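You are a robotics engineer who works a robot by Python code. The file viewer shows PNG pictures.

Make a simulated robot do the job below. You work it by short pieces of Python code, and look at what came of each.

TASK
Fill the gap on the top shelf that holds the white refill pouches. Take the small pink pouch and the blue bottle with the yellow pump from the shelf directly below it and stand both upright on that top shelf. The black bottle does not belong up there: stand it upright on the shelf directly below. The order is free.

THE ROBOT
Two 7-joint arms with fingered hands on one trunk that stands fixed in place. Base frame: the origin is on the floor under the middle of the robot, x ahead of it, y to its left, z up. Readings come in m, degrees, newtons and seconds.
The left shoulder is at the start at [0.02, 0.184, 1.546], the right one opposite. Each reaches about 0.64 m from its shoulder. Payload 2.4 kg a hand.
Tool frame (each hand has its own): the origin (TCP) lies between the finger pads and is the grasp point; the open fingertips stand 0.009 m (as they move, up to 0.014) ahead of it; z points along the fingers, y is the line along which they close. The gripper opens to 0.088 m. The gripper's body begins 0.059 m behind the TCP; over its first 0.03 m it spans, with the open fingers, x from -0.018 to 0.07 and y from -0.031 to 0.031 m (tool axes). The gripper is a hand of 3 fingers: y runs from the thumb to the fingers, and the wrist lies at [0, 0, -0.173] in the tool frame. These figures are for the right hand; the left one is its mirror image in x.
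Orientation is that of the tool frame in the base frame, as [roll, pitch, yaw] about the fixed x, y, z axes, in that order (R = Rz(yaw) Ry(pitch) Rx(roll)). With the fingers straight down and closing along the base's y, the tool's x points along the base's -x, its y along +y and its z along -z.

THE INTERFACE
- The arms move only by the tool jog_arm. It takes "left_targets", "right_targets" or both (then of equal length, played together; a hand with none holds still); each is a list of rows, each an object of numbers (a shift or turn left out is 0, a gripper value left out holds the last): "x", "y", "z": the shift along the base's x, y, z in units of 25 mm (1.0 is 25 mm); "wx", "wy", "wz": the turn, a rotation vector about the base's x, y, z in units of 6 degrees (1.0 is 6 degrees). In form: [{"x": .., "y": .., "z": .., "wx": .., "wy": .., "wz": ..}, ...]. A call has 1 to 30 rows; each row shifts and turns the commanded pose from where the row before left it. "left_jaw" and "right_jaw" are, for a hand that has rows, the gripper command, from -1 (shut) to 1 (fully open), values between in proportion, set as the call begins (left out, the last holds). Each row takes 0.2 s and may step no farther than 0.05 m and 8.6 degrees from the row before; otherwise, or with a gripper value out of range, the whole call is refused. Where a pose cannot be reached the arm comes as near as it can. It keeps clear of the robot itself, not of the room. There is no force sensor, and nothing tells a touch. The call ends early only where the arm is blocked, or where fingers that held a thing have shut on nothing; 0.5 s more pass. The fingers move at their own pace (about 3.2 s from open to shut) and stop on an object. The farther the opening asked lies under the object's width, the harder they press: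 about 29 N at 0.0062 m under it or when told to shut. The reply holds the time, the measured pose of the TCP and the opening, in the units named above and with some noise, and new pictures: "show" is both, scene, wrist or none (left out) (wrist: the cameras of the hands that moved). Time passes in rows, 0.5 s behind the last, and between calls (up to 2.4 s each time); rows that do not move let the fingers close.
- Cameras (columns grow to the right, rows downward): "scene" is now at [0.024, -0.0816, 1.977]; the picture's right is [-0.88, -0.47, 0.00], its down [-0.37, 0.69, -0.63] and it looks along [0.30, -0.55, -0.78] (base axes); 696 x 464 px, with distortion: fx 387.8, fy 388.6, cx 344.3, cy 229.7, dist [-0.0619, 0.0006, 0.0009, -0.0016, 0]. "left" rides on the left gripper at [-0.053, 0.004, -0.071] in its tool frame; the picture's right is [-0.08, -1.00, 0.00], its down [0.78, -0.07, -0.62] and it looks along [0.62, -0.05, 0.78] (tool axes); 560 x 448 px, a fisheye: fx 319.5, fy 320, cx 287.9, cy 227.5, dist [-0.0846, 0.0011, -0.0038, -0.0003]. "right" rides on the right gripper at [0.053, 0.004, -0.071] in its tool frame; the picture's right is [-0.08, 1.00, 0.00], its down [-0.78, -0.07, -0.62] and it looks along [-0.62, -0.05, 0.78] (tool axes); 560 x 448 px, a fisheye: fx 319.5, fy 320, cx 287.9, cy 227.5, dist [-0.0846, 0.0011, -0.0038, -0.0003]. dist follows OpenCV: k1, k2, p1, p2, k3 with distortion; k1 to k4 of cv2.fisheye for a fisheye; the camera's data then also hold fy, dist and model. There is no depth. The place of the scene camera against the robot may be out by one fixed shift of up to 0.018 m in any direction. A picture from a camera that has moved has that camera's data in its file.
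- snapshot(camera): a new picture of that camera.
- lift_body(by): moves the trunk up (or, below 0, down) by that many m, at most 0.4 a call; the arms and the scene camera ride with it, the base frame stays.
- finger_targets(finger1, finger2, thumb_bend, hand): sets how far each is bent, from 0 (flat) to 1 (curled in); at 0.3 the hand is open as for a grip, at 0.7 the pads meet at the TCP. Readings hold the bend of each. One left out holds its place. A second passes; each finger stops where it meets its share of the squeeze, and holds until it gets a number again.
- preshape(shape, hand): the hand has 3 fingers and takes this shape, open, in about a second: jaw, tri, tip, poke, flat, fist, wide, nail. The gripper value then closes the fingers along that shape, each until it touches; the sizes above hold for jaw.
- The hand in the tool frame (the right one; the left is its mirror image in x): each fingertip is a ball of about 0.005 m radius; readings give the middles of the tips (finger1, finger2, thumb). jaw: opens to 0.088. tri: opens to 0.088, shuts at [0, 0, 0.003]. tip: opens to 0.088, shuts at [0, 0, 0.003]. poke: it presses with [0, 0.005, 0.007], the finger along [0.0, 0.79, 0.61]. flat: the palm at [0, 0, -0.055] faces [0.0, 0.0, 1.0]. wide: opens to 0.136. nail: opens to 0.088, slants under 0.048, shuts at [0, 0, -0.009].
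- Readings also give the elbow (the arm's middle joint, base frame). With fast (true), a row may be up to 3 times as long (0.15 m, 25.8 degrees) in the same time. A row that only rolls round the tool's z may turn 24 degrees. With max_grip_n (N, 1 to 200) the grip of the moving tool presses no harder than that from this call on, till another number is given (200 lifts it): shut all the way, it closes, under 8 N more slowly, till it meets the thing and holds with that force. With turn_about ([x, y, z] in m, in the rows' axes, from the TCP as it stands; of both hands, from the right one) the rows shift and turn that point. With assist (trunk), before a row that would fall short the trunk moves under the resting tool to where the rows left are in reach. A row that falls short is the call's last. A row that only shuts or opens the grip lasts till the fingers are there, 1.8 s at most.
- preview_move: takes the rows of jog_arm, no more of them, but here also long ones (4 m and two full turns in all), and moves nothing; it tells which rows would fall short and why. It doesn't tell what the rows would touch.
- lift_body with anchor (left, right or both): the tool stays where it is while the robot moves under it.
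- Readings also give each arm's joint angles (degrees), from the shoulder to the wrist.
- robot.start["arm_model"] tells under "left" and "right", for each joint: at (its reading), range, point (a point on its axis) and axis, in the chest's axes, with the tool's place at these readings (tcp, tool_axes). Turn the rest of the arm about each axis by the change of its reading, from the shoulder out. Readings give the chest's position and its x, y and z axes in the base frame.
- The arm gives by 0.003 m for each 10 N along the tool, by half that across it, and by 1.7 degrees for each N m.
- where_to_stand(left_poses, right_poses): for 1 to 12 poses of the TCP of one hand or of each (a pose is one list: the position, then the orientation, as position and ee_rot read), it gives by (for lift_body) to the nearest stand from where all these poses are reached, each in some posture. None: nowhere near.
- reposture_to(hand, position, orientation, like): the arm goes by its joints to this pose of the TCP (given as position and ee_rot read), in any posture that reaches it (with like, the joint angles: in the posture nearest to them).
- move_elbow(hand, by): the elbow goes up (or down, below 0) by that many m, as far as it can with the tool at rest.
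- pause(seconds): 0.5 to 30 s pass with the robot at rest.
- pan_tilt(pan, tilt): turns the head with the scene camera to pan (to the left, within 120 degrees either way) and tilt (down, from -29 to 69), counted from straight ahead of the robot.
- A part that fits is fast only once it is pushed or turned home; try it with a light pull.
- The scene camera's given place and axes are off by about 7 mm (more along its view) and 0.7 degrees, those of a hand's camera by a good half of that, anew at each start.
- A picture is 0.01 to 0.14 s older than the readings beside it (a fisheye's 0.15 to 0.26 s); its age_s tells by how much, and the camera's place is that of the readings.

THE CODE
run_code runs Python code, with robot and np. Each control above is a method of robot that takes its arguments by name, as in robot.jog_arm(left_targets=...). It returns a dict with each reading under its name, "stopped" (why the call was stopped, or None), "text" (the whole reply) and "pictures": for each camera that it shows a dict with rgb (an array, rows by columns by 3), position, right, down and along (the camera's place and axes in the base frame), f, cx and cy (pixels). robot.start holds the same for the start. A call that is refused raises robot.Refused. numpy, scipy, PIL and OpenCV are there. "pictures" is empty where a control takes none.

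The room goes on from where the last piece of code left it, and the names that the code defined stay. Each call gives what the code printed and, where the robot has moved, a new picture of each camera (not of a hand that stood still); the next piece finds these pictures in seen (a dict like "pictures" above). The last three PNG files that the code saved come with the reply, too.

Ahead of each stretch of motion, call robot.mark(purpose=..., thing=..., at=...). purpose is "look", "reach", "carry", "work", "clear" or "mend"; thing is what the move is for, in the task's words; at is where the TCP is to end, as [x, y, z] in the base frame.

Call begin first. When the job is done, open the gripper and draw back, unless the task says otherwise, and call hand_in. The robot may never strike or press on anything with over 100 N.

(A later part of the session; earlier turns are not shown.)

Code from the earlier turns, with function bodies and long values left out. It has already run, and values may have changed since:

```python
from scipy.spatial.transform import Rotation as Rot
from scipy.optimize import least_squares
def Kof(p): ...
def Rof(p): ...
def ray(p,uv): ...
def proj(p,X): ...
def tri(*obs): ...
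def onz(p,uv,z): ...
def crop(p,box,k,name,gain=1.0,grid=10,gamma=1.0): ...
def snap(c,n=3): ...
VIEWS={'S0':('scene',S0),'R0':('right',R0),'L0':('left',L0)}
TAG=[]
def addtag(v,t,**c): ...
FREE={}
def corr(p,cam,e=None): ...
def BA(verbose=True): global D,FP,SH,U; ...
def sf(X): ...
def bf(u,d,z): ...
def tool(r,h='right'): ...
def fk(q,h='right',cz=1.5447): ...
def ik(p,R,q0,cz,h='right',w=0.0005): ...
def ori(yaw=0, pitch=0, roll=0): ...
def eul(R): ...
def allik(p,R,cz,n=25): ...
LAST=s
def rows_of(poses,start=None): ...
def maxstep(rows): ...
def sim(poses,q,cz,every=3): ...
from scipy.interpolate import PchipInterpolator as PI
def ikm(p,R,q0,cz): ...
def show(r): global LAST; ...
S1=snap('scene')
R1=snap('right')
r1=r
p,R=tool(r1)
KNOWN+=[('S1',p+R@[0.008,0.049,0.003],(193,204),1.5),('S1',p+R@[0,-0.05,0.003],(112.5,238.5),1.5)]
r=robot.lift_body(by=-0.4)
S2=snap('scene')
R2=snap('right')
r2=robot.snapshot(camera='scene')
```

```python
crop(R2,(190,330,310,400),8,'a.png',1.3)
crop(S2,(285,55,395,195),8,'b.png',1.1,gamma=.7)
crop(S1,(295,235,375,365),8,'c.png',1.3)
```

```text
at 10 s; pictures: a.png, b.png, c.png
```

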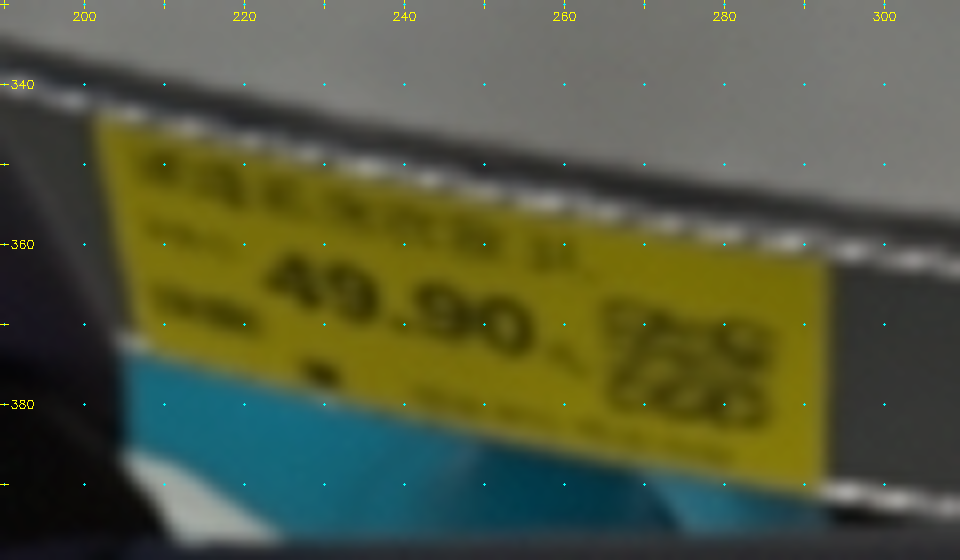

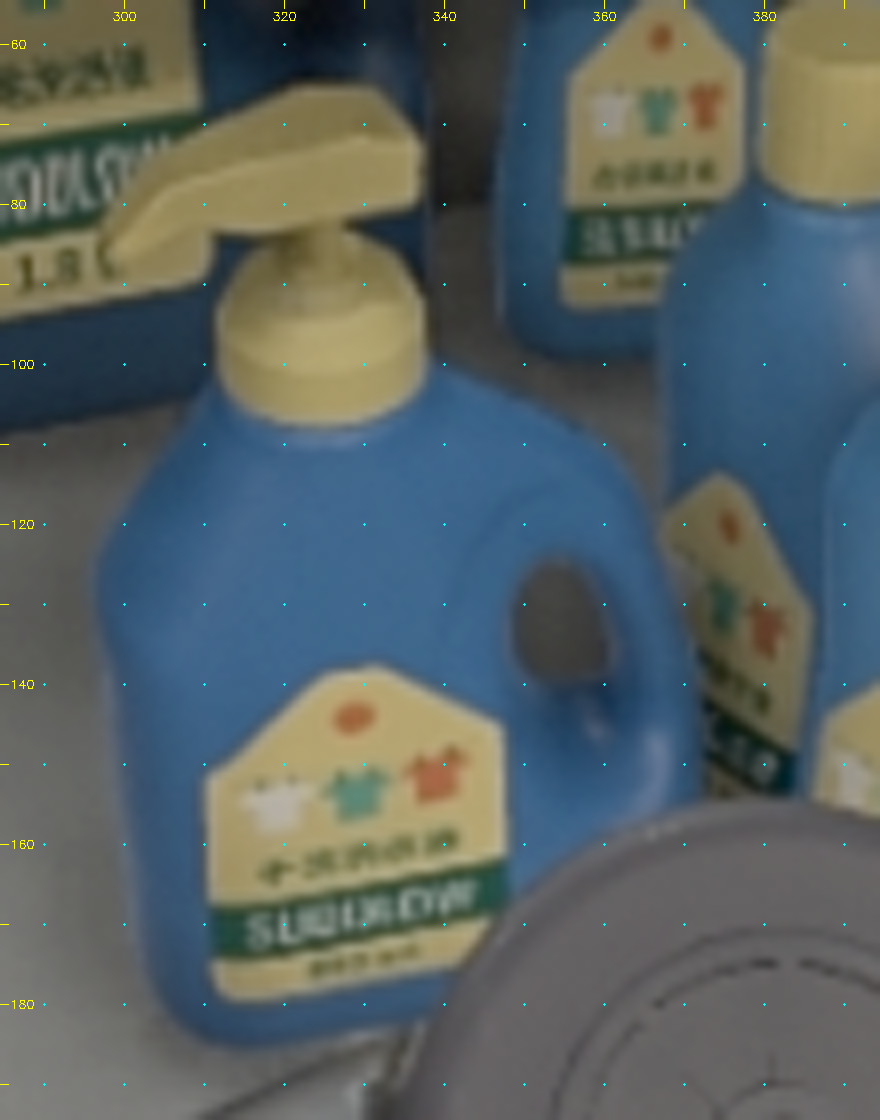

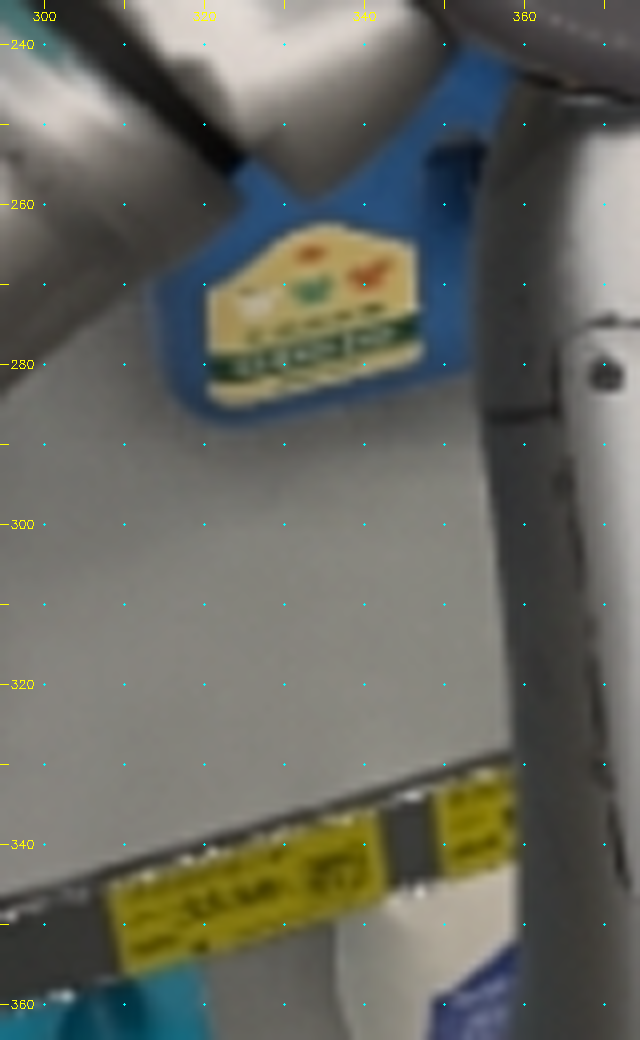

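```python
VIEWS['S2']=('scene',S2); VIEWS['R2']=('right',R2)
addtag('R2','a',TL=(201,343.8),TR=(293.3,362.3),BR=(292.5,391.5),BL=(207,373))
addtag('R2','b',TL=(479.5,368.5),TR=(541.5,360),BR=(526.5,386),BL=(464.5,396.5))
addtag('R2','c',BL=(536,384.5))
addtag('S2','d',TL=(420.7,222.3),TR=(463.5,212.5),BR=(462.3,231),BL=(420.5,241.7))
addtag('S2','e',TL=(502.5,202.3),TR=(540.3,192.7),BR=(538,210.5),BL=(500.7,220.3))
addtag('S2','f',TL=(566.7,186),TR=(600.7,177.3),BR=(597,194.5),BL=(563.7,203.7))
addtag('S1','b',TL=(308,345.5),TR=(342,335.7),BR=(343,346.7),BL=(310,357))
addtag('S1','c',TL=(349,333.7),BL=(349.5,344.7))
TAG[:]=[t for t in TAG if not (t[0]=='L0' and t[1] in 'def')]
FREE['pumpdot']=[('S2',(328.7,144.2)),('S1',(333.3,266.2)),('R2',(557.5,199))]
FREE['pumpshirt']=[('S2',(329,154)),('S1',(333.5,271)),('R2',(552,215.5))]
FREE['3Ldot']=[('S2',(187,67.2)),('R2',(379.2,63.2))]
BA()
C={v:corr(p,c) for v,(c,p) in VIEWS.items()}
def T(name,**o):
    X,e=tri(*[(C[v],uv) for v,uv in o.items()]); print(name,sf(X),e); return X
def ond(p,uv,d):
    o,v=ray(p,uv); return sf(o+v*(d-o@D)/(v@D))
def onu(p,uv,u):
    o,v=ray(p,uv); return sf(o+v*(u-o@U)/(v@U))
T('nozzle',S2=(298.5,86),R2=(540,94.5))
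T('pouch top back',S2=(200.5,111),R2=(417,63))
T('pouch top front',S2=(204,143),R2=(460,85))
z2=SH['z2']
print('pouch foot',sf(onz(C['S2'],(244.5,243),z2)),sf(onz(C['R2'],(408,323),z2)),sf(onz(C['S0'],(274,334.5),z2)))
for uv in [(414,70),(425,60),(440,74),(458,82),(465,120),(461,162),(413,148),(403,175),(395,225),(386,265)]: print(uv,onu(C['R2'],uv,0.0))
for uv in [(215,200),(222,222),(255,218),(245,190),(209,180),(232,168)]: print(uv,ond(C['S2'],uv,0.60),ond(C['S2'],uv,0.57))
for dd in (0.68,0.695): print('collar',[ond(C['S2'],uv,dd) for uv in [(311.5,94.5),(337.5,93),(312,100),(337.7,99),(324.5,84),(326,69),(296.5,127),(372,148)]])
```

```text
rms 1.0096479045893638 max 6.9891435327135865 44
scene [ -0.2 -11.7   9.1] [0.04 0.5  0.69]
right [-0.4  4.1 -0.5] [ 0.07 -0.   -0.56]
left [-1.6  1.4  1.3] [-0.27 -0.41 -0.13]
{'psi': 0.7826, 'd1': 0.5419, 'z1': 1.4478, 'd2': 0.492, 'z2': 1.016, 'dd': 0.0146, 'dz': 0.0372, 'w': 0.0905, 'u': {'A': 0.143, 'B': -0.213, 'C': -0.696, 'a': 0.152, 'b': -0.118, 'c': -0.227, 'd': -0.368, 'e': -0.548, 'f': -0.708}} psi deg 44.838320942940676
sd [0.0029 0.0018 0.0023 0.0017 0.002  0.0004 0.0006 0.0004]
guard [0.1003 0.5605 1.4618]
blackcap [-0.042   0.6242  1.7007]
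pumpdot [-0.1875  0.6382  1.1234]
pumpshirt [-0.1876  0.638   1.0999]
3Ldot [0.0346 0.8581 1.2018]
nozzle [-0.1472  0.672   1.2319] [0.0016, 0.0016]
pouch top back [0.0134 0.6422 1.236 ] [0.001, 0.001]
pouch top front [0.0083 0.5457 1.2424] [0.0045, 0.0045]
pouch foot [0.0017 0.5467 1.016 ] [0.0028 0.5464 1.016 ] [0.0049 0.5486 1.016 ]
(414, 70) [0.     0.7408 1.2146]
(425, 60) [0.     0.6757 1.2368]
(440, 74) [0.     0.6136 1.2338]
(458, 82) [0.     0.5638 1.2381]
(465, 120) [-0.      0.5428  1.2185]
(461, 162) [0.     0.5384 1.1922]
(413, 148) [0.     0.7147 1.1219]
(403, 175) [0.     0.7704 1.0541]
(395, 225) [0.     0.7802 0.9558]
(386, 265) [0.     0.8032 0.841 ]
(215, 200) [0.032  0.6    1.0855] [0.0275 0.57   1.1144]
(222, 222) [0.0341 0.6    1.0265] [0.0295 0.57   1.0589]
(255, 218) [-0.0263  0.6     1.0167] [-0.0274  0.57    1.0496]
(245, 190) [-0.0224  0.6     1.0934] [-0.0237  0.57    1.1218]
(209, 180) [0.0298 0.6    1.133 ] [0.0255 0.57   1.1591]
(232, 168) [-0.0116  0.6     1.1479] [-0.0135  0.57    1.1731]
collar [array([-0.171 ,  0.68  ,  1.2055]), array([-0.218 ,  0.68  ,  1.1997]), array([-0.1711,  0.68  ,  1.1946]), array([-0.2182,  0.68  ,  1.1876]), array([-0.195 ,  0.68  ,  1.2213]), array([-0.1987,  0.68  ,  1.2483]), array([-0.1385,  0.68  ,  1.1446]), array([-0.291 ,  0.68  ,  1.0583])]
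collar [array([-0.1742,  0.695 ,  1.1961]), array([-0.2224,  0.695 ,  1.1901]), array([-0.1744,  0.695 ,  1.1849]), array([-0.2226,  0.695 ,  1.1777]), array([-0.1988,  0.695 ,  1.2123]), array([-0.2026,  0.695 ,  1.2399]), array([-0.1409,  0.695 ,  1.1336]), array([-0.2972,  0.695 ,  1.0451])]
at 10 s; pictures: none, as the robot has not moved
```

```python
def cur():
    p,R=tool(LAST); z=sf(R[:,2]); y=sf(R[:,1])
    return np.r_[sf(p),np.degrees(np.arctan2(z[0],z[1])),-np.degrees(np.arcsin(z[2])),-np.degrees(np.arcsin(y[2]))]
def plan(*wps,step=0.02,astep=5,n=None,ease=0.7):
    key=np.array([cur()]+[np.r_[w,np.zeros(6-len(w))] for w in wps])
    dl=np.maximum(np.linalg.norm(np.diff(key[:,:3],axis=0),axis=1)/step,np.linalg.norm(np.diff(key[:,3:],axis=0),axis=1)/astep)
    L=np.r_[0,np.cumsum(dl)]; f=PI(L,key); n=n or int(min(30,np.ceil(L[-1])+1))
    t=np.linspace(0,1,n+1)[1:]; t=ease*(3*t**2-2*t**3)+(1-ease)*t
    return [(bf(*f(x*L[-1])[:3]),ori(*f(x*L[-1])[3:])) for x in t]
def go(purpose,thing,*wps,step=0.02,astep=5,n=None,ease=0.7,**kw):
    poses=plan(*wps,step=step,astep=astep,n=n,ease=ease); rows=rows_of(poses)
    pv=robot.preview_move(right_targets=rows)
    if 'fall short' in pv['text'] and 'row' in pv.get('right hand would fall short',''):
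        print('NOT MOVED:',pv['text']); return None
    robot.mark(purpose=purpose,thing=thing,at=[float(v) for v in poses[-1][0]])
    r=robot.jog_arm(right_targets=rows,**kw); show(r); return r
print(cur())
r=go('reach','small pink pouch',(0.03,0.485,1.15,6),(0.0,0.515,1.105,3))
```

```text
[ 0.0845      0.4406      1.2212     11.86505014 -0.08021412 -0.28648009]
t 11.9 stopped None | tcp [-0.0014  0.5138  1.1045] yaw 3.3 pitch 0.1 roll 0.4 | w 0.0881 [0.3, 0.3, 0.3] | q [142.2, 61.9, 16.0, 134.5, 4.6, 98.3, 33.8] el [-0.1973  0.3572  1.2247] chest 1.1453
at 12 s; pictures: scene, right
```

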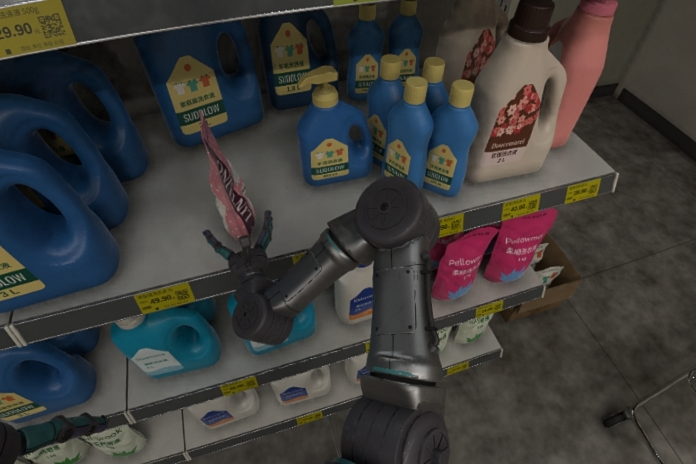

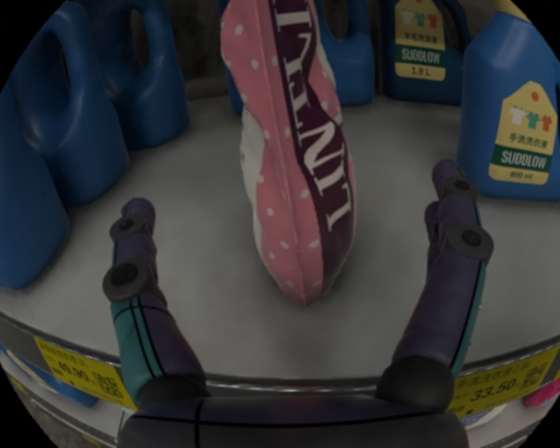

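```python
S3=snap('scene'); R3=snap('right'); r3=r
VIEWS['S3']=('scene',S3); VIEWS['R3']=('right',R3); C={v:corr(p,c) for v,(c,p) in VIEWS.items()}
crop(R3,(200,0,400,320),4,'a.png',1.1,gamma=.7)
T('foot',R3=(307,305),S2=(244.5,243),R2=(408,323))
for a_,b_ in [((222,30),(320,30)),((228,70),(333,70)),((243,110),(342,110)),((240,150),(351,150)),((247,190),(358,190)),((254,230),(354,230))]:
    A,B=ond(C['R3'],a_,0.59),ond(C['R3'],b_,0.59); print(A,B,'mid',((A+B)/2).round(4),'w',(A-B)[0].round(4))
for uv in [(262,0),(270,60),(280,130),(293,200),(303,270)]: print('seam',ond(C['R3'],uv,0.543))
print(proj(C['R3'],tool(r3)[0]+np.array(r3['right_fingertips'])@tool(r3)[1].T))
```

```text
foot [0.0008 0.5517 1.0092] [0.0016, 0.0015, 0.0005]
[0.0312 0.59   1.1544] [-0.014   0.59    1.1492] mid [0.0086 0.59   1.1518] w 0.0452
[0.0309 0.59   1.1327] [-0.0187  0.59    1.1284] mid [0.0061 0.59   1.1306] w 0.0496
[0.0263 0.59   1.1105] [-0.0223  0.59    1.1075] mid [0.002 0.59  1.109] w 0.0486
[0.0311 0.59   1.0883] [-0.0266  0.59    1.0853] mid [0.0023 0.59   1.0868] w 0.0577
[0.031  0.59   1.0633] [-0.031   0.59    1.0607] mid [0.    0.59  1.062] w 0.062
[0.0313 0.59   1.0344] [-0.0298  0.59    1.0322] mid [0.0008 0.59   1.0333] w 0.0611
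seam [0.0048 0.543  1.1634]
seam [0.0043 0.543  1.1413]
seam [0.0034 0.543  1.1157]
seam [0.0012 0.543  1.0864]
seam [-0.0006  0.543   1.0475]
[[449.41012544 169.81309648]
 [441.24163906 208.6885691 ]
 [137.77127303 211.37930793]]
at 12 s; pictures: a.png
```

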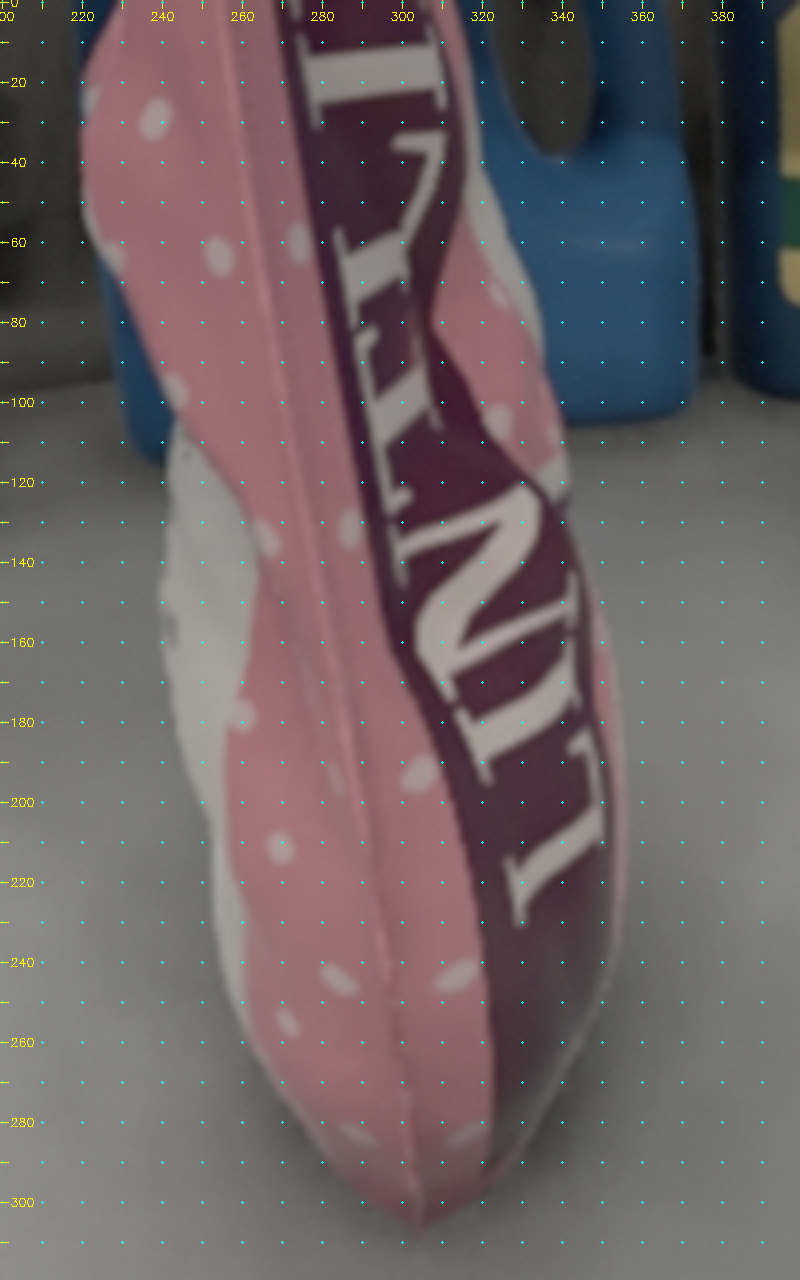

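```python
r=go('reach','small pink pouch',(0.003,0.593,1.108,3),step=0.016)
r=robot.jog_arm(right_targets=[{}],right_jaw=-1,max_grip_n=22); show(r); print(r['right_fingertips'])
```

```text
t 13.5 stopped None | tcp [0.0045 0.5934 1.1064] yaw 3.1 pitch 0.2 roll -0.1 | w 0.0881 [0.3, 0.3, 0.3] | q [138.3, 59.5, 17.7, 112.5, 5.4, 78.7, 34.0] el [-0.1851  0.3572  1.226 ] chest 1.1453
t 19.7 stopped None | tcp [0.0046 0.5935 1.1069] yaw 2.8 pitch 0.2 roll -0.2 | w 0.0082 [0.76, 0.74, 0.54] | q [138.4, 59.4, 17.6, 112.6, 5.5, 78.8, 33.8] el [-0.1869  0.3606  1.2272] chest 1.1453
[[0.0077, -0.0058, 0.0025], [-0.0082, -0.0034, 0.0022], [-0.0005, -0.0191, 0.0011]]
at 20 s; pictures: scene, right
```

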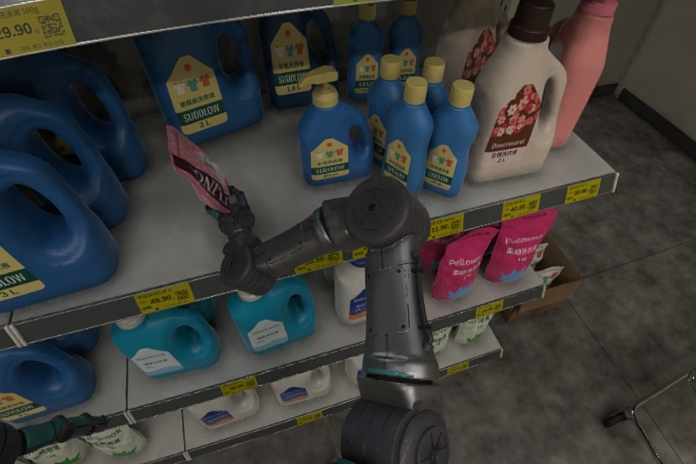

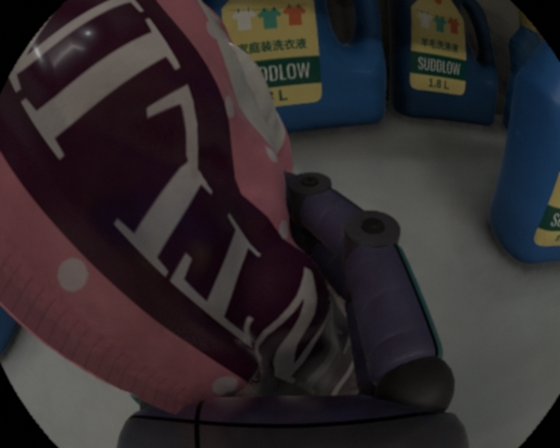

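```python
S4=snap('scene'); R4=snap('right'); r4=r
crop(S4,(150,100,290,280),7,'a.png',1.1,gamma=.7)
crop(R4,(0,0,560,448),2,'b.png',1.2,gamma=.55,grid=20)
crop(S3,(150,100,290,280),7,'c.png',1.1,gamma=.7)
print(r['text'])
```

```text
clock: 19.7
left_position: [0.226, -0.0152, 1.2681]
left_ee_rot: [-179.9, 0.0, 180.0]
left_width: 0.0877
left_shape: jaw
left_bend: [0.3, 0.3, 0.3]
left_fingertips: [[-0.0082, 0.0491, 0.0025], [0.008, 0.0484, 0.0022], [-0.0006, -0.0502, 0.0032]]
left_joint angles: [146.0, 3.6, 88.7, 67.9, 143.4, 110.4, -16.0]
left_elbow: [0.1527, 0.1722, 1.3467]
right_position: [0.4218, -0.4176, 1.1069]
right_ee_rot: [132.1, -89.7, 5.5]
right_width: 0.0082
right_shape: jaw
right_bend: [0.76, 0.74, 0.54]
right_fingertips: [[0.0077, -0.0058, 0.0025], [-0.0082, -0.0034, 0.0022], [-0.0005, -0.0191, 0.0011]]
right_joint angles: [138.4, 59.4, 17.6, 112.6, 5.5, 78.8, 33.8]
right_elbow: [0.1217, -0.3875, 1.2272]
right joints allow a turn about the tool's z of: [160.0, -310.0]
trunk travel left (down, up): [-0.359, 0.471]
chest position: [-0.0009, -0.0014, 1.1453]
chest axes: [[1.0, 0.0, -0.0005], [0.0, 1.0, 0.0004], [0.0005, -0.0004, 1.0]]
head pan, tilt: [-61.8, 51.1]
at 20 s; pictures: a.png, b.png, c.png
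```

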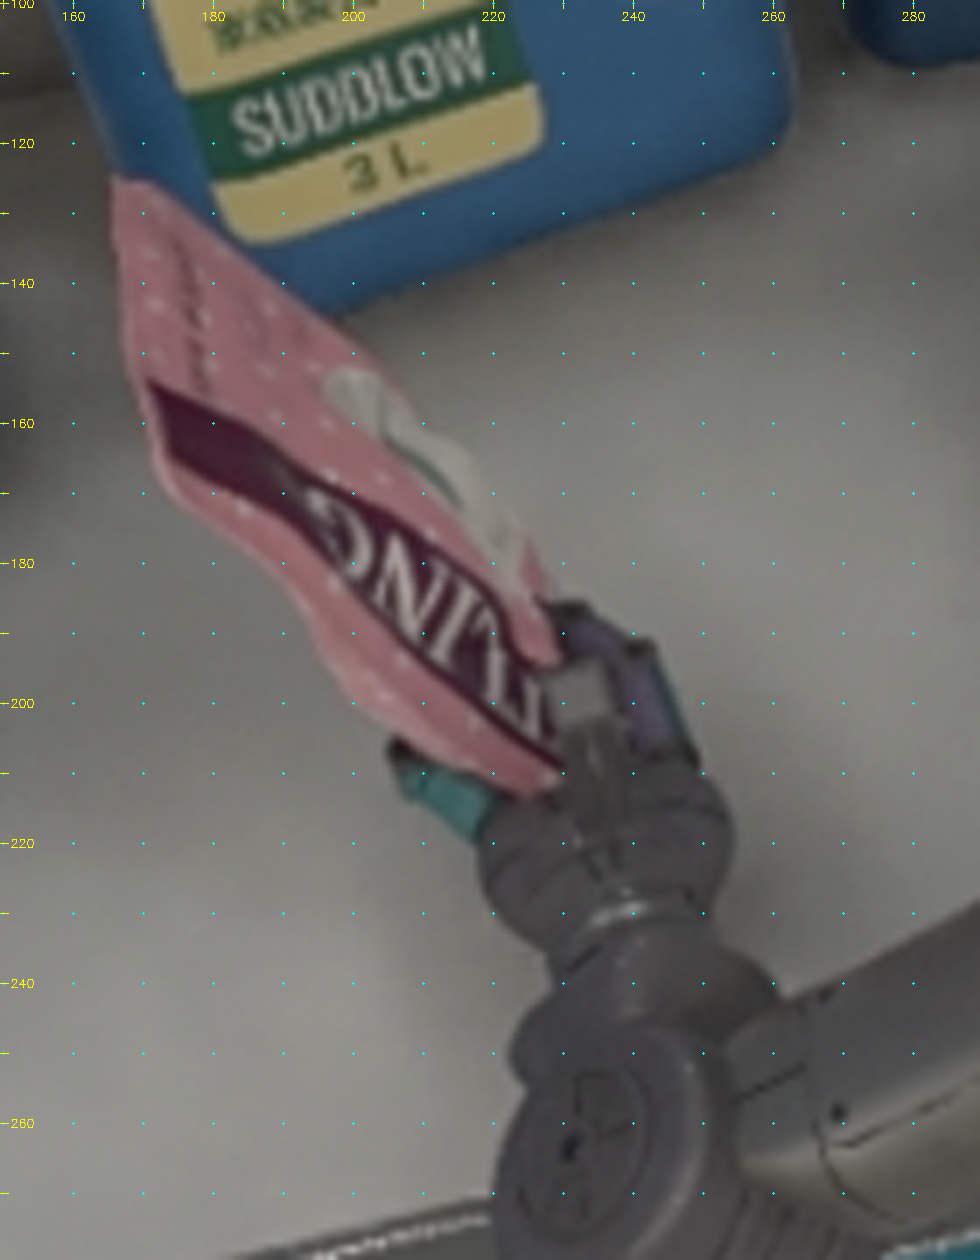

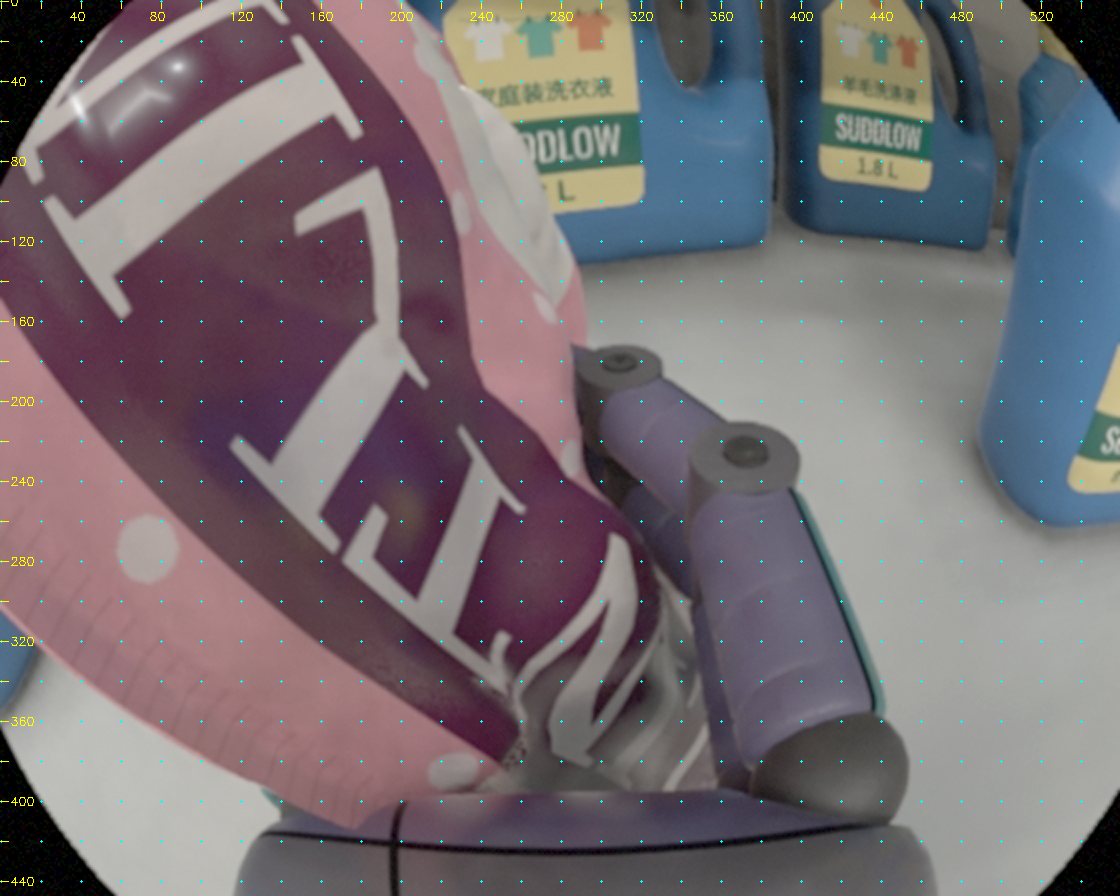

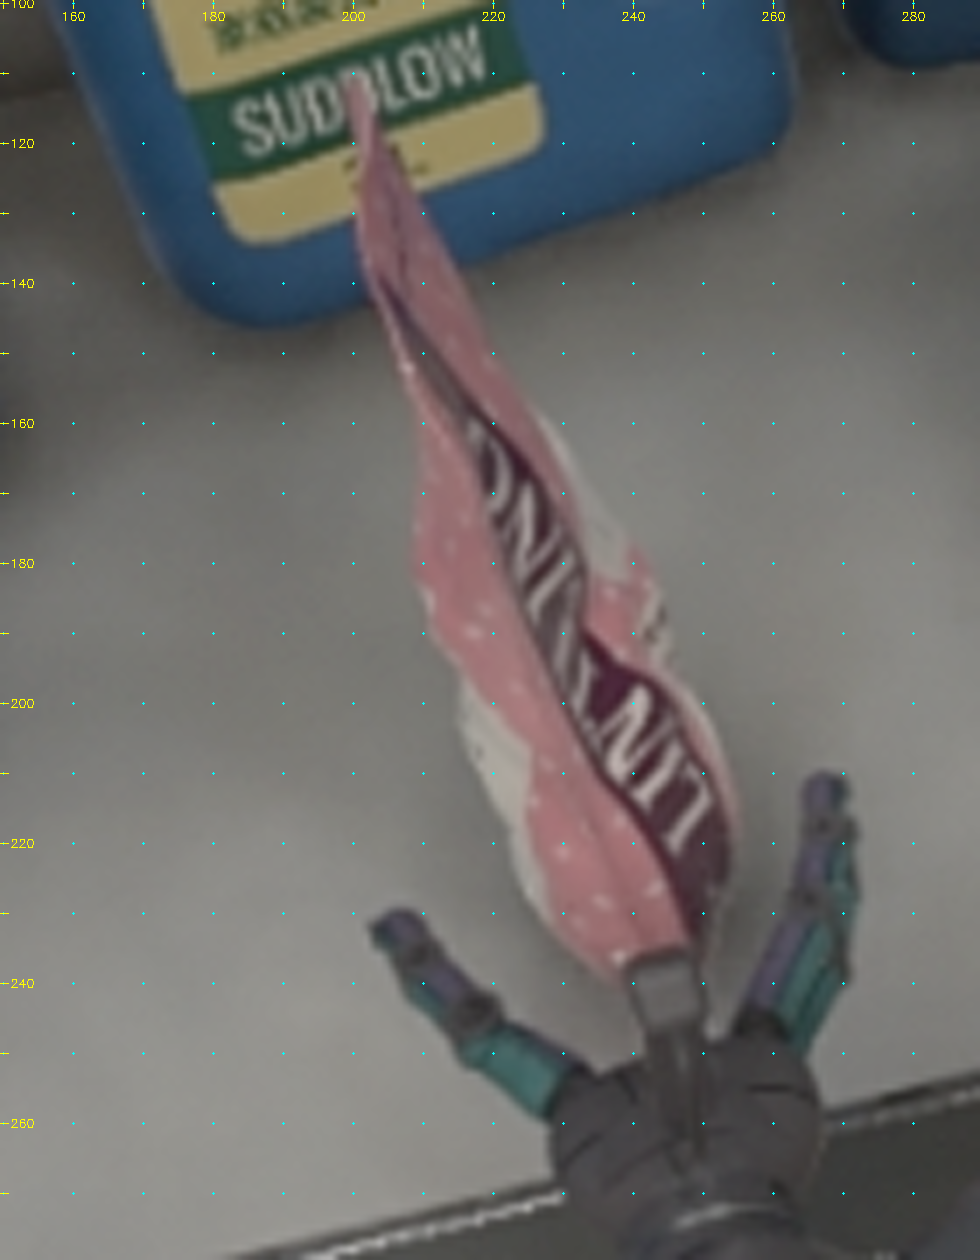

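```python
VIEWS['S4']=('scene',S4); VIEWS['R4']=('right',R4); C={v:corr(p,c) for v,(c,p) in VIEWS.items()}
crop(R3,(255,0,355,180),7,'a.png',1.1,gamma=.6)
F={'Il':dict(R3=(279.5,31),R4=(62,156)),'Ir':dict(R3=(311,23.5),R4=(178,67)),'Lt':dict(R3=(298,38),R4=(148,112)),'Lc':dict(R3=(310,33),R4=(187,84)),
'Ls':dict(R3=(284,57),R4=(117,219)),'Tf':dict(R3=(308,105),R4=(260,254)),'Ts':dict(R3=(302,122),R4=(250,316)),'Ts0':dict(R3=(294,80),R4=(188,253)),'N':dict(R3=(326,120),R4=(306,266)),
'dot1':dict(R3=(274.5,60.5),R4=(73,274)),'dot2':dict(R3=(287,131.5),R4=(226,385)),'dot3':dict(R3=(324,104),R4=(285,228)),'dot4':dict(R3=(323,72),R4=(271,153)),
'tb':dict(S3=(200.5,111),R2=(417,63),S4=(166,125)),'hl':dict(S3=(207.5,152.5),R2=(465,110),S4=(173.5,168))}
names=list(F); c0=bf(0.004,0.593,1.107)
def resid(x):
    Rr=Rot.from_rotvec(x[:3]); o=[]
    for i,n in enumerate(names):
        X=x[6+3*i:9+3*i]
        for v,uv in F[n].items():
            Y=Rr.apply(X-c0)+c0+x[3:6] if v[1]=='4' else X
            o+=list((proj(C[v],Y)[0]-uv)*(0.3 if v=='R2' else 1))
    return np.array(o)
x0=np.r_[np.zeros(6),np.concatenate([bf(*ond(C['R3'],F[n]['R3'],0.56)) if 'R3' in F[n] else tri((C['S3'],F[n]['S3']),(C['R2'],F[n]['R2']))[0] for n in names])]
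o=least_squares(resid,x0,x_scale=.01); print(o.fun.round(1))
print('rot about u,d,z',np.degrees(sf(o.x[:3])),'shift',sf(o.x[3:6]))
for i,n in enumerate(names):
    X=o.x[6+3*i:9+3*i]; print(n,sf(X),sf(Rot.from_rotvec(o.x[:3]).apply(X-c0)+c0+o.x[3:6]))
for X in [bf(0,.55,1.01),bf(.028,.6,1.01),bf(-.028,.6,1.01),bf(0,.65,1.01)]: print('base',sf(Rot.from_rotvec(o.x[:3]).apply(X-c0)+c0+o.x[3:6]))
p,R=tool(r4)
for t in r4['right_fingertips']: print('tip now',sf(p+R@t),'in old pouch frame',sf(Rot.from_rotvec(-o.x[:3]).apply(p+R@t-c0-o.x[3:6])+c0))
```

```text
[ 4.6 -7.  -0.7  1.6 -3.3  2.4  0.8 -1.  -0.   0.   0.  -0.  -0.2  0.2  0.1 -0.1  0.5  3.7 -0.5 -0.8 -0.2 -0.1  0.1  0.  -3.1 -1.4  1.5  0.1 -0.4 -0.6  0.2
  0.1  1.4  0.  -0.7  0.2  1.4  6.1 -0.9 -1.1 -1.2 -0.7  0.5  0.1 -1.  -0.1  0.6 -0.1  1.9 -1.3 -1.4  1.7  1.2 -2.9  3.5 -3.5 -0.7  5.1 -2.9  3.7 -5.5 -3.3
  5.8 -4.5]
rot about u,d,z [ 14.26091952 -14.0317364   15.34380975] shift [ 0.0126 -0.0388  0.0007]
Il [-0.0016  0.5391  1.1538] [0.0116 0.5152 1.1676]
Ir [-0.0085  0.5881  1.1516] [0.0157 0.5626 1.1536]
Lt [-0.004   0.5802  1.1461] [0.0167 0.5527 1.1496]
Lc [-0.0091  0.5852  1.1479] [0.0135 0.5593 1.1511]
Ls [0.0021 0.5725 1.1367] [0.0181 0.5418 1.1416]
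Tf [-0.005   0.6279  1.0995] [0.0141 0.5879 1.093 ]
Ts [-0.0003  0.6002  1.099 ] [0.012  0.5605 1.0991]
Ts0 [-0.0003  0.5827  1.1258] [0.0152 0.5498 1.1291]
N [-0.0166  0.6313  1.0878] [0.0009 0.592  1.0834]
dot1 [0.0049 0.5638 1.1356] [0.0184 0.5326 1.1424]
dot2 [0.005  0.5785 1.1017] [0.0127 0.5393 1.1065]
dot3 [-0.0152  0.6611  1.0902] [0.0096 0.6199 1.0773]
dot4 [-11090.3424 267133.764  -47228.952 ] [  38130.4153  242919.5914 -115108.4895]
tb [0.0077 0.6241 1.2509] [0.066  0.6123 1.2338]
hl [0.0151 0.537  1.2311] [0.0476 0.5246 1.2374]
base [-0.0232  0.495   1.0291]
base [0.0144 0.5336 1.0097]
base [-0.0379  0.5498  1.0212]
base [-0.0003  0.5884  1.0018]
tip now [0.0106 0.5958 1.1146] in old pouch frame [-0.015   0.6286  1.1205]
tip now [0.0081 0.5955 1.0987] in old pouch frame [-0.014   0.6321  1.1048]
tip now [0.0238 0.5937 1.1063] in old pouch frame [-0.0004  0.6319  1.1158]
at 20 s; pictures: a.png
```

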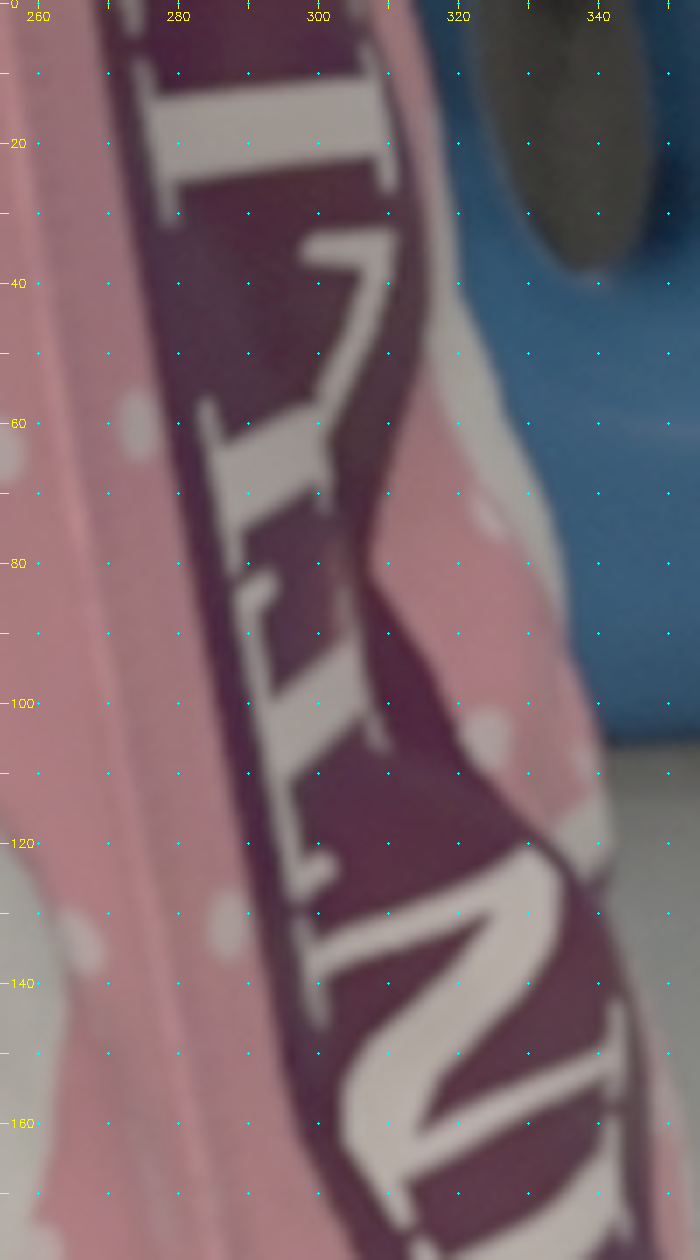

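```python
jaw=lambda w: float(2*w/0.088-1)
robot.mark(purpose='mend',thing='small pink pouch',at=[float(v) for v in tool(LAST)[0]])
r=robot.jog_arm(right_targets=[{}],right_jaw=jaw(0.024),max_grip_n=15); show(r); print(r['right_fingertips'])
S5=snap('scene'); R5=snap('right'); r5=r
crop(S5,(150,100,290,280),7,'a.png',1.1,gamma=.7)
crop(R5,(0,0,560,448),2,'b.png',1.2,gamma=.55,grid=20)
```

```text
t 21.2 stopped None | tcp [0.004  0.5932 1.1093] yaw 2.9 pitch 0.2 roll -0.1 | w 0.0248 [0.6, 0.59, 0.6] | q [138.6, 59.5, 17.7, 112.7, 5.5, 78.8, 33.8] el [-0.1869  0.3606  1.2272] chest 1.1454
[[0.0075, 0.0168, 0.0028], [-0.0078, 0.0175, 0.0024], [0.0002, -0.0175, 0.0015]]
at 22 s; pictures: scene, right, a.png, b.png
```

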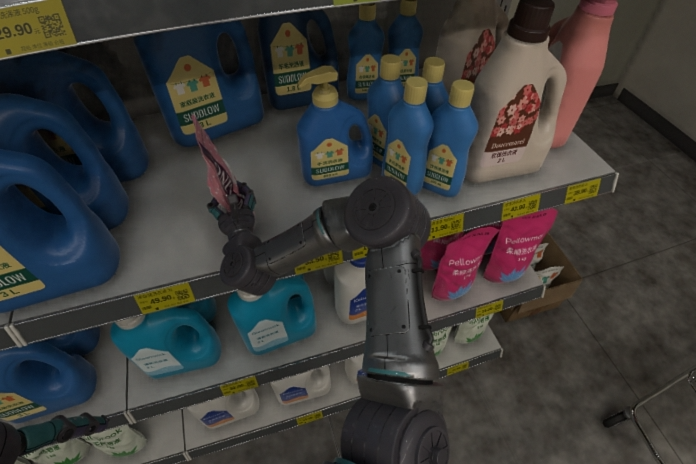

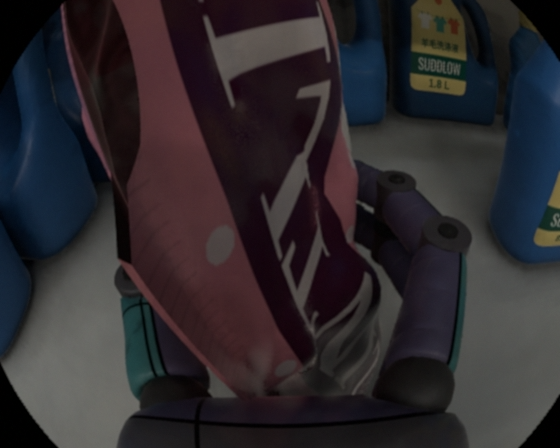

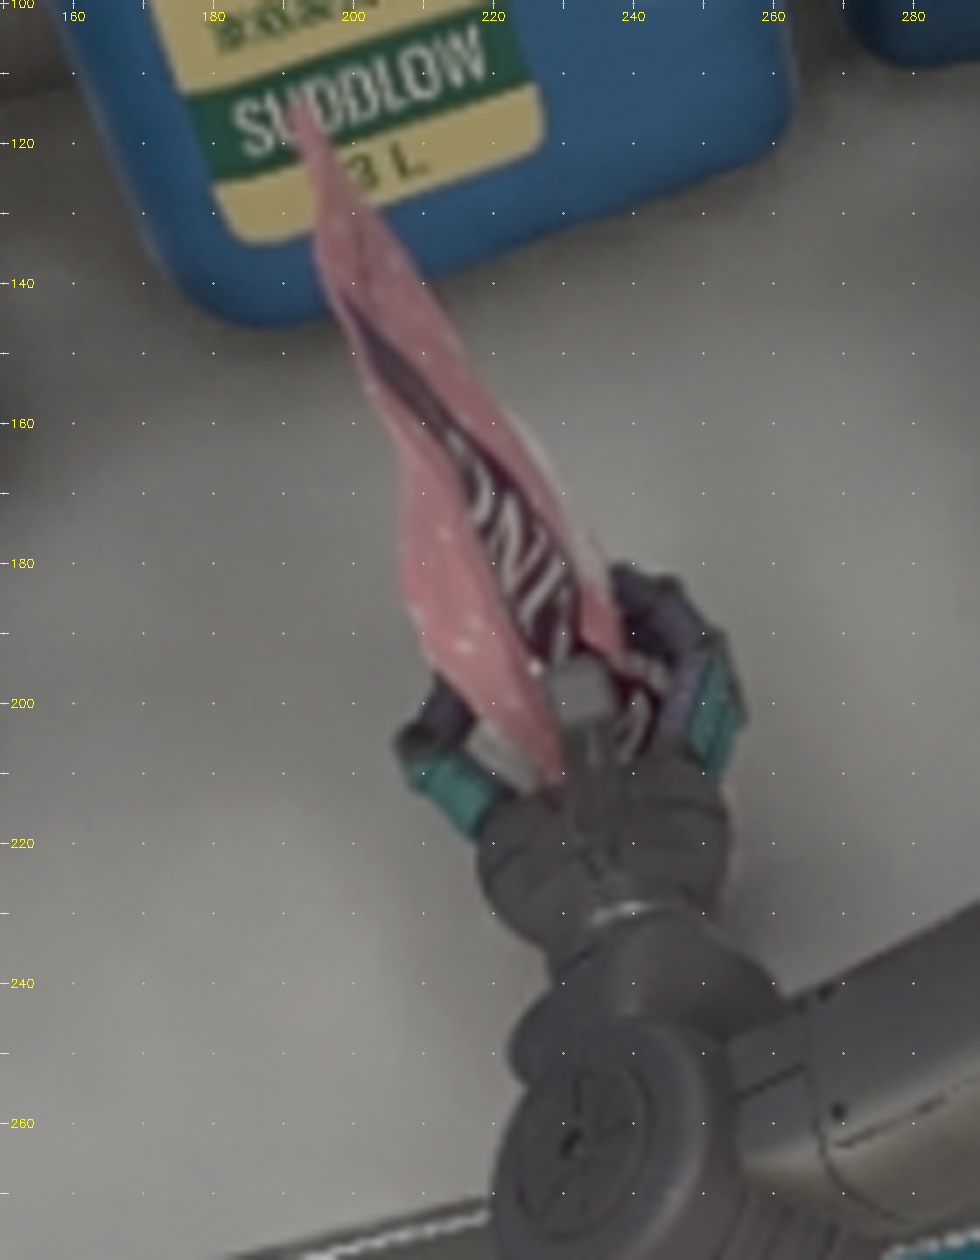

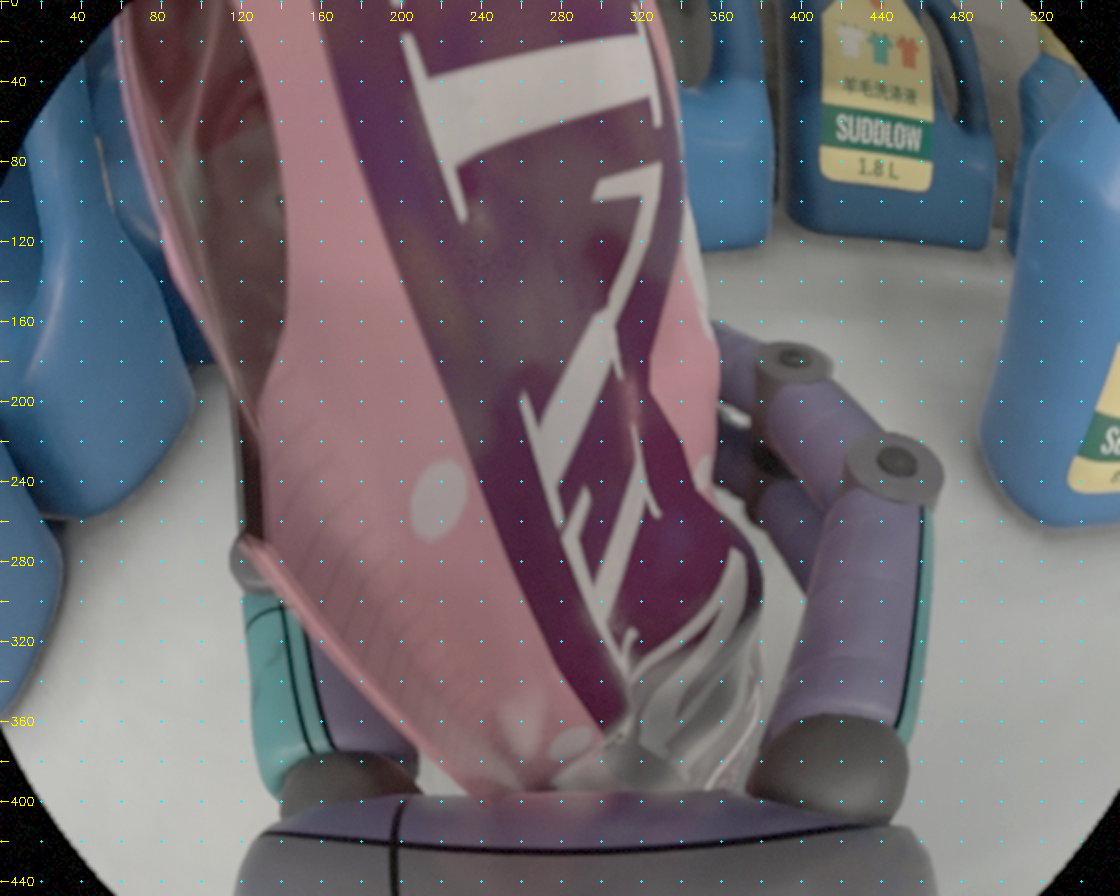

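```python
VIEWS['S5']=('scene',S5); VIEWS['R5']=('right',R5); C={v:corr(p,c) for v,(c,p) in VIEWS.items()}
nm='Il Il0 Ir Lt Lc Ls Lh Ts0 Tf Ts N dot1 dot2'.split()
a3=[(279,32),(273.3,8),(310.3,26.5),(297.5,35.5),(311,32.5),(283.7,56.3),(301.5,72.5),(293.3,82),(309.7,107),(302,122.5),(330,121),(274.2,60.5),(287.3,132)]
a5=[(232,110),(202,16),(328,63),(296,94),(330,81),(261,194),(309,188),(292,243),(328,258),(315,314),(367,274),(219,249),(284,371)]
a4=[(62,157),(22,98),(178,68),(147,112),(188,83),(116,218),(212,192),(188,252),(260,255),(251,315),(307,265),(73,274),(226,385)]
F={n:dict(R3=a,R4=b,R5=c) for n,a,b,c in zip(nm,a3,a4,a5)}
F['tb']=dict(S3=(200.5,111),R2=(417,63),S4=(166,125),S5=(192,113),S0=(248.5,258))
F['band']=dict(S3=(202,138.5),S4=(170.5,153.5),S5=(198,141),S0=(254,284))
F['wd']=dict(S3=(217.5,190),S5=(216.2,192),R3=(238,29))
names=list(F)
def mv(x,k,X):
    y=x[:6] if k=='4' else x[6:12] if k=='5' else np.zeros(6)
    return Rot.from_rotvec(y[:3]).apply(X-c0)+c0+y[3:]
def resid(x):
    o=[]
    for i,n in enumerate(names):
        for v,uv in F[n].items(): o+=list((proj(C[v],mv(x,v[1],x[12+3*i:15+3*i]))[0]-uv)*(0.3 if v in('R2','S0') else 1))
    return np.array(o)
x0=np.r_[np.zeros(12),np.concatenate([bf(*ond(C['R3'],F[n]['R3'],0.56)) if 'R3' in F[n] else tri((C['S3'],F[n]['S3']),(C['S0'],F[n]['S0']))[0] for n in names])]
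o=least_squares(resid,x0,x_scale=.01); print(o.fun.round(1)); PX=o.x
print('4: rot about u,d,z',np.degrees(sf(o.x[:3])),'shift',sf(o.x[3:6]));print('5: rot about u,d,z',np.degrees(sf(o.x[6:9])),'shift',sf(o.x[9:12]))
for i,n in enumerate(names):
    X=o.x[12+3*i:15+3*i]; print(n,sf(X),sf(mv(o.x,'4',X)),sf(mv(o.x,'5',X)))
for X in [bf(0,.55,1.01),bf(.028,.6,1.01),bf(-.028,.6,1.01),bf(0,.65,1.01)]: print('base',sf(mv(o.x,'4',X)),sf(mv(o.x,'5',X)))
for rr,y in [(r4,o.x[:6]),(r5,o.x[6:12])]:
    p,R=tool(rr)
    for t in rr['right_fingertips']: print('tip',sf(p+R@t),'in old pouch frame',sf(Rot.from_rotvec(-y[:3]).apply(p+R@t-c0-y[3:6])+c0))
```

```text
[-0.1 -0.4  0.  -0.1 -0.   0.2  0.2  0.4 -0.4 -0.8 -0.1  0.6 -0.5  0.2  0.1  0.2  0.2 -0.3 -0.2 -0.5  0.  -0.2 -0.   0.3 -0.3  0.6  0.   0.4  0.3 -0.6  0.7
 -0.2  0.  -0.4 -0.3  0.4  0.6  1.2 -0.5  0.2  0.3 -0.5  0.2  0.5 -0.2  0.3  0.2 -0.4  0.5  0.  -0.   0.8 -0.  -0.9  0.3 -0.5  0.4  1.2 -0.3 -1.2 -1.  -2.
  1.7 -0.4 -1.4  0.8 -0.7 -1.3  0.4  0.9  0.1 -0.6  0.1  1.7 -1.5 -2.5  1.   2.3  0.3 -0.8  0.1  1.1 -1.6  1.1  1.4 -0.2  0.2 -0.1  0.5  0.2  0.3  0.2 -0.8
 -0.6 -0.1  0.4  0.6  0.2  0.1 -0.6 -0.2  0. ]
4: rot about u,d,z [  0.29220848 -15.99698164   9.45380362] shift [ 0.0154 -0.005  -0.0008]
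5: rot about u,d,z [ 0.79641134 -2.51528472  3.12261998] shift [ 0.0033 -0.0016 -0.0005]
Il [0.0007 0.5441 1.1511] [0.0204 0.5395 1.1509] [0.0033 0.5433 1.1515]
Il0 [0.0015 0.5434 1.1598] [0.0235 0.5385 1.159 ] [0.0045 0.5427 1.1601]
Ir [-0.0093  0.5614  1.1518] [0.014  0.5582 1.1538] [-0.0057  0.5612  1.1523]
Lt [-0.0046  0.5565  1.1488] [0.0168 0.5527 1.1497] [-0.0014  0.556   1.1492]
Lc [-0.0094  0.5621  1.1491] [0.0132 0.559  1.1511] [-0.0059  0.5619  1.1496]
Ls [-0.0002  0.5452  1.142 ] [0.0173 0.5409 1.1423] [0.0021 0.5443 1.1424]
Lh [-0.005   0.5621  1.1322] [0.0128 0.5586 1.1337] [-0.0022  0.5614  1.1325]
Ts0 [-0.0021  0.5505  1.1311] [0.0134 0.5466 1.1322] [0.     0.5496 1.1315]
Tf [-0.0072  0.5607  1.1183] [0.0067 0.5578 1.121 ] [-0.0051  0.5599  1.1188]
Ts [-0.0041  0.5505  1.1156] [0.0072 0.5472 1.1179] [-0.0027  0.5495  1.1161]
N [-0.0143  0.5603  1.1131] [-0.0016  0.5586  1.118 ] [-0.0124  0.5598  1.1139]
dot1 [0.0025 0.5374 1.1422] [0.0187 0.5328 1.142 ] [0.0044 0.5365 1.1426]
dot2 [0.0007 0.5395 1.1155] [0.01   0.5356 1.1168] [0.0015 0.5383 1.116 ]
tb [0.0126 0.6501 1.2318] [0.071  0.6408 1.2223] [0.0245 0.6496 1.23  ]
band [0.0142 0.5702 1.2361] [0.0609 0.5616 1.2282] [0.022  0.5697 1.2354]
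wd [0.0147 0.5488 1.1538] [0.0353 0.5418 1.1495] [0.0177 0.5473 1.1535]
base [-0.018   0.548   1.0152] [-0.0033  0.5475  1.0104]
base [0.0166 0.5927 1.0062] [0.0273 0.5959 1.0085]
base [-0.0365  0.6019  1.0215] [-0.0285  0.5989  1.0109]
base [-0.0019  0.6466  1.0124] [0.0021 0.6473 1.0089]
tip [0.0106 0.5958 1.1146] in old pouch frame [-0.0079  0.599   1.1125]
tip [0.0081 0.5955 1.0987] in old pouch frame [-0.0059  0.5988  1.0966]
tip [0.0238 0.5937 1.1063] in old pouch frame [0.0072 0.5993 1.1082]
tip [-0.0126  0.5968  1.1168] in old pouch frame [-0.0166  0.5972  1.1165]
tip [-0.0134  0.5964  1.1015] in old pouch frame [-0.0167  0.597   1.1012]
tip [0.0216 0.5938 1.1095] in old pouch frame [0.018  0.5961 1.1106]
at 22 s; pictures: none, as the robot has not moved
```

```python
robot.mark(purpose='reach',thing='small pink pouch',at=[float(v) for v in tool(LAST)[0]])
r=robot.jog_arm(right_targets=[{}],right_jaw=jaw(0.017),max_grip_n=12); show(r); print(r['right_fingertips'])
```

```text
t 22.4 stopped None | tcp [0.0039 0.5933 1.109 ] yaw 3.1 pitch 0.2 roll -0.1 | w 0.0169 [0.63, 0.62, 0.64] | q [138.6, 59.5, 17.7, 112.7, 5.5, 78.7, 33.8] el [-0.1869  0.3606  1.2272] chest 1.1453
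[[0.0077, 0.0141, 0.0032], [-0.0073, 0.014, 0.0029], [0.0001, -0.0125, 0.002]]
at 22 s; pictures: scene, right
```

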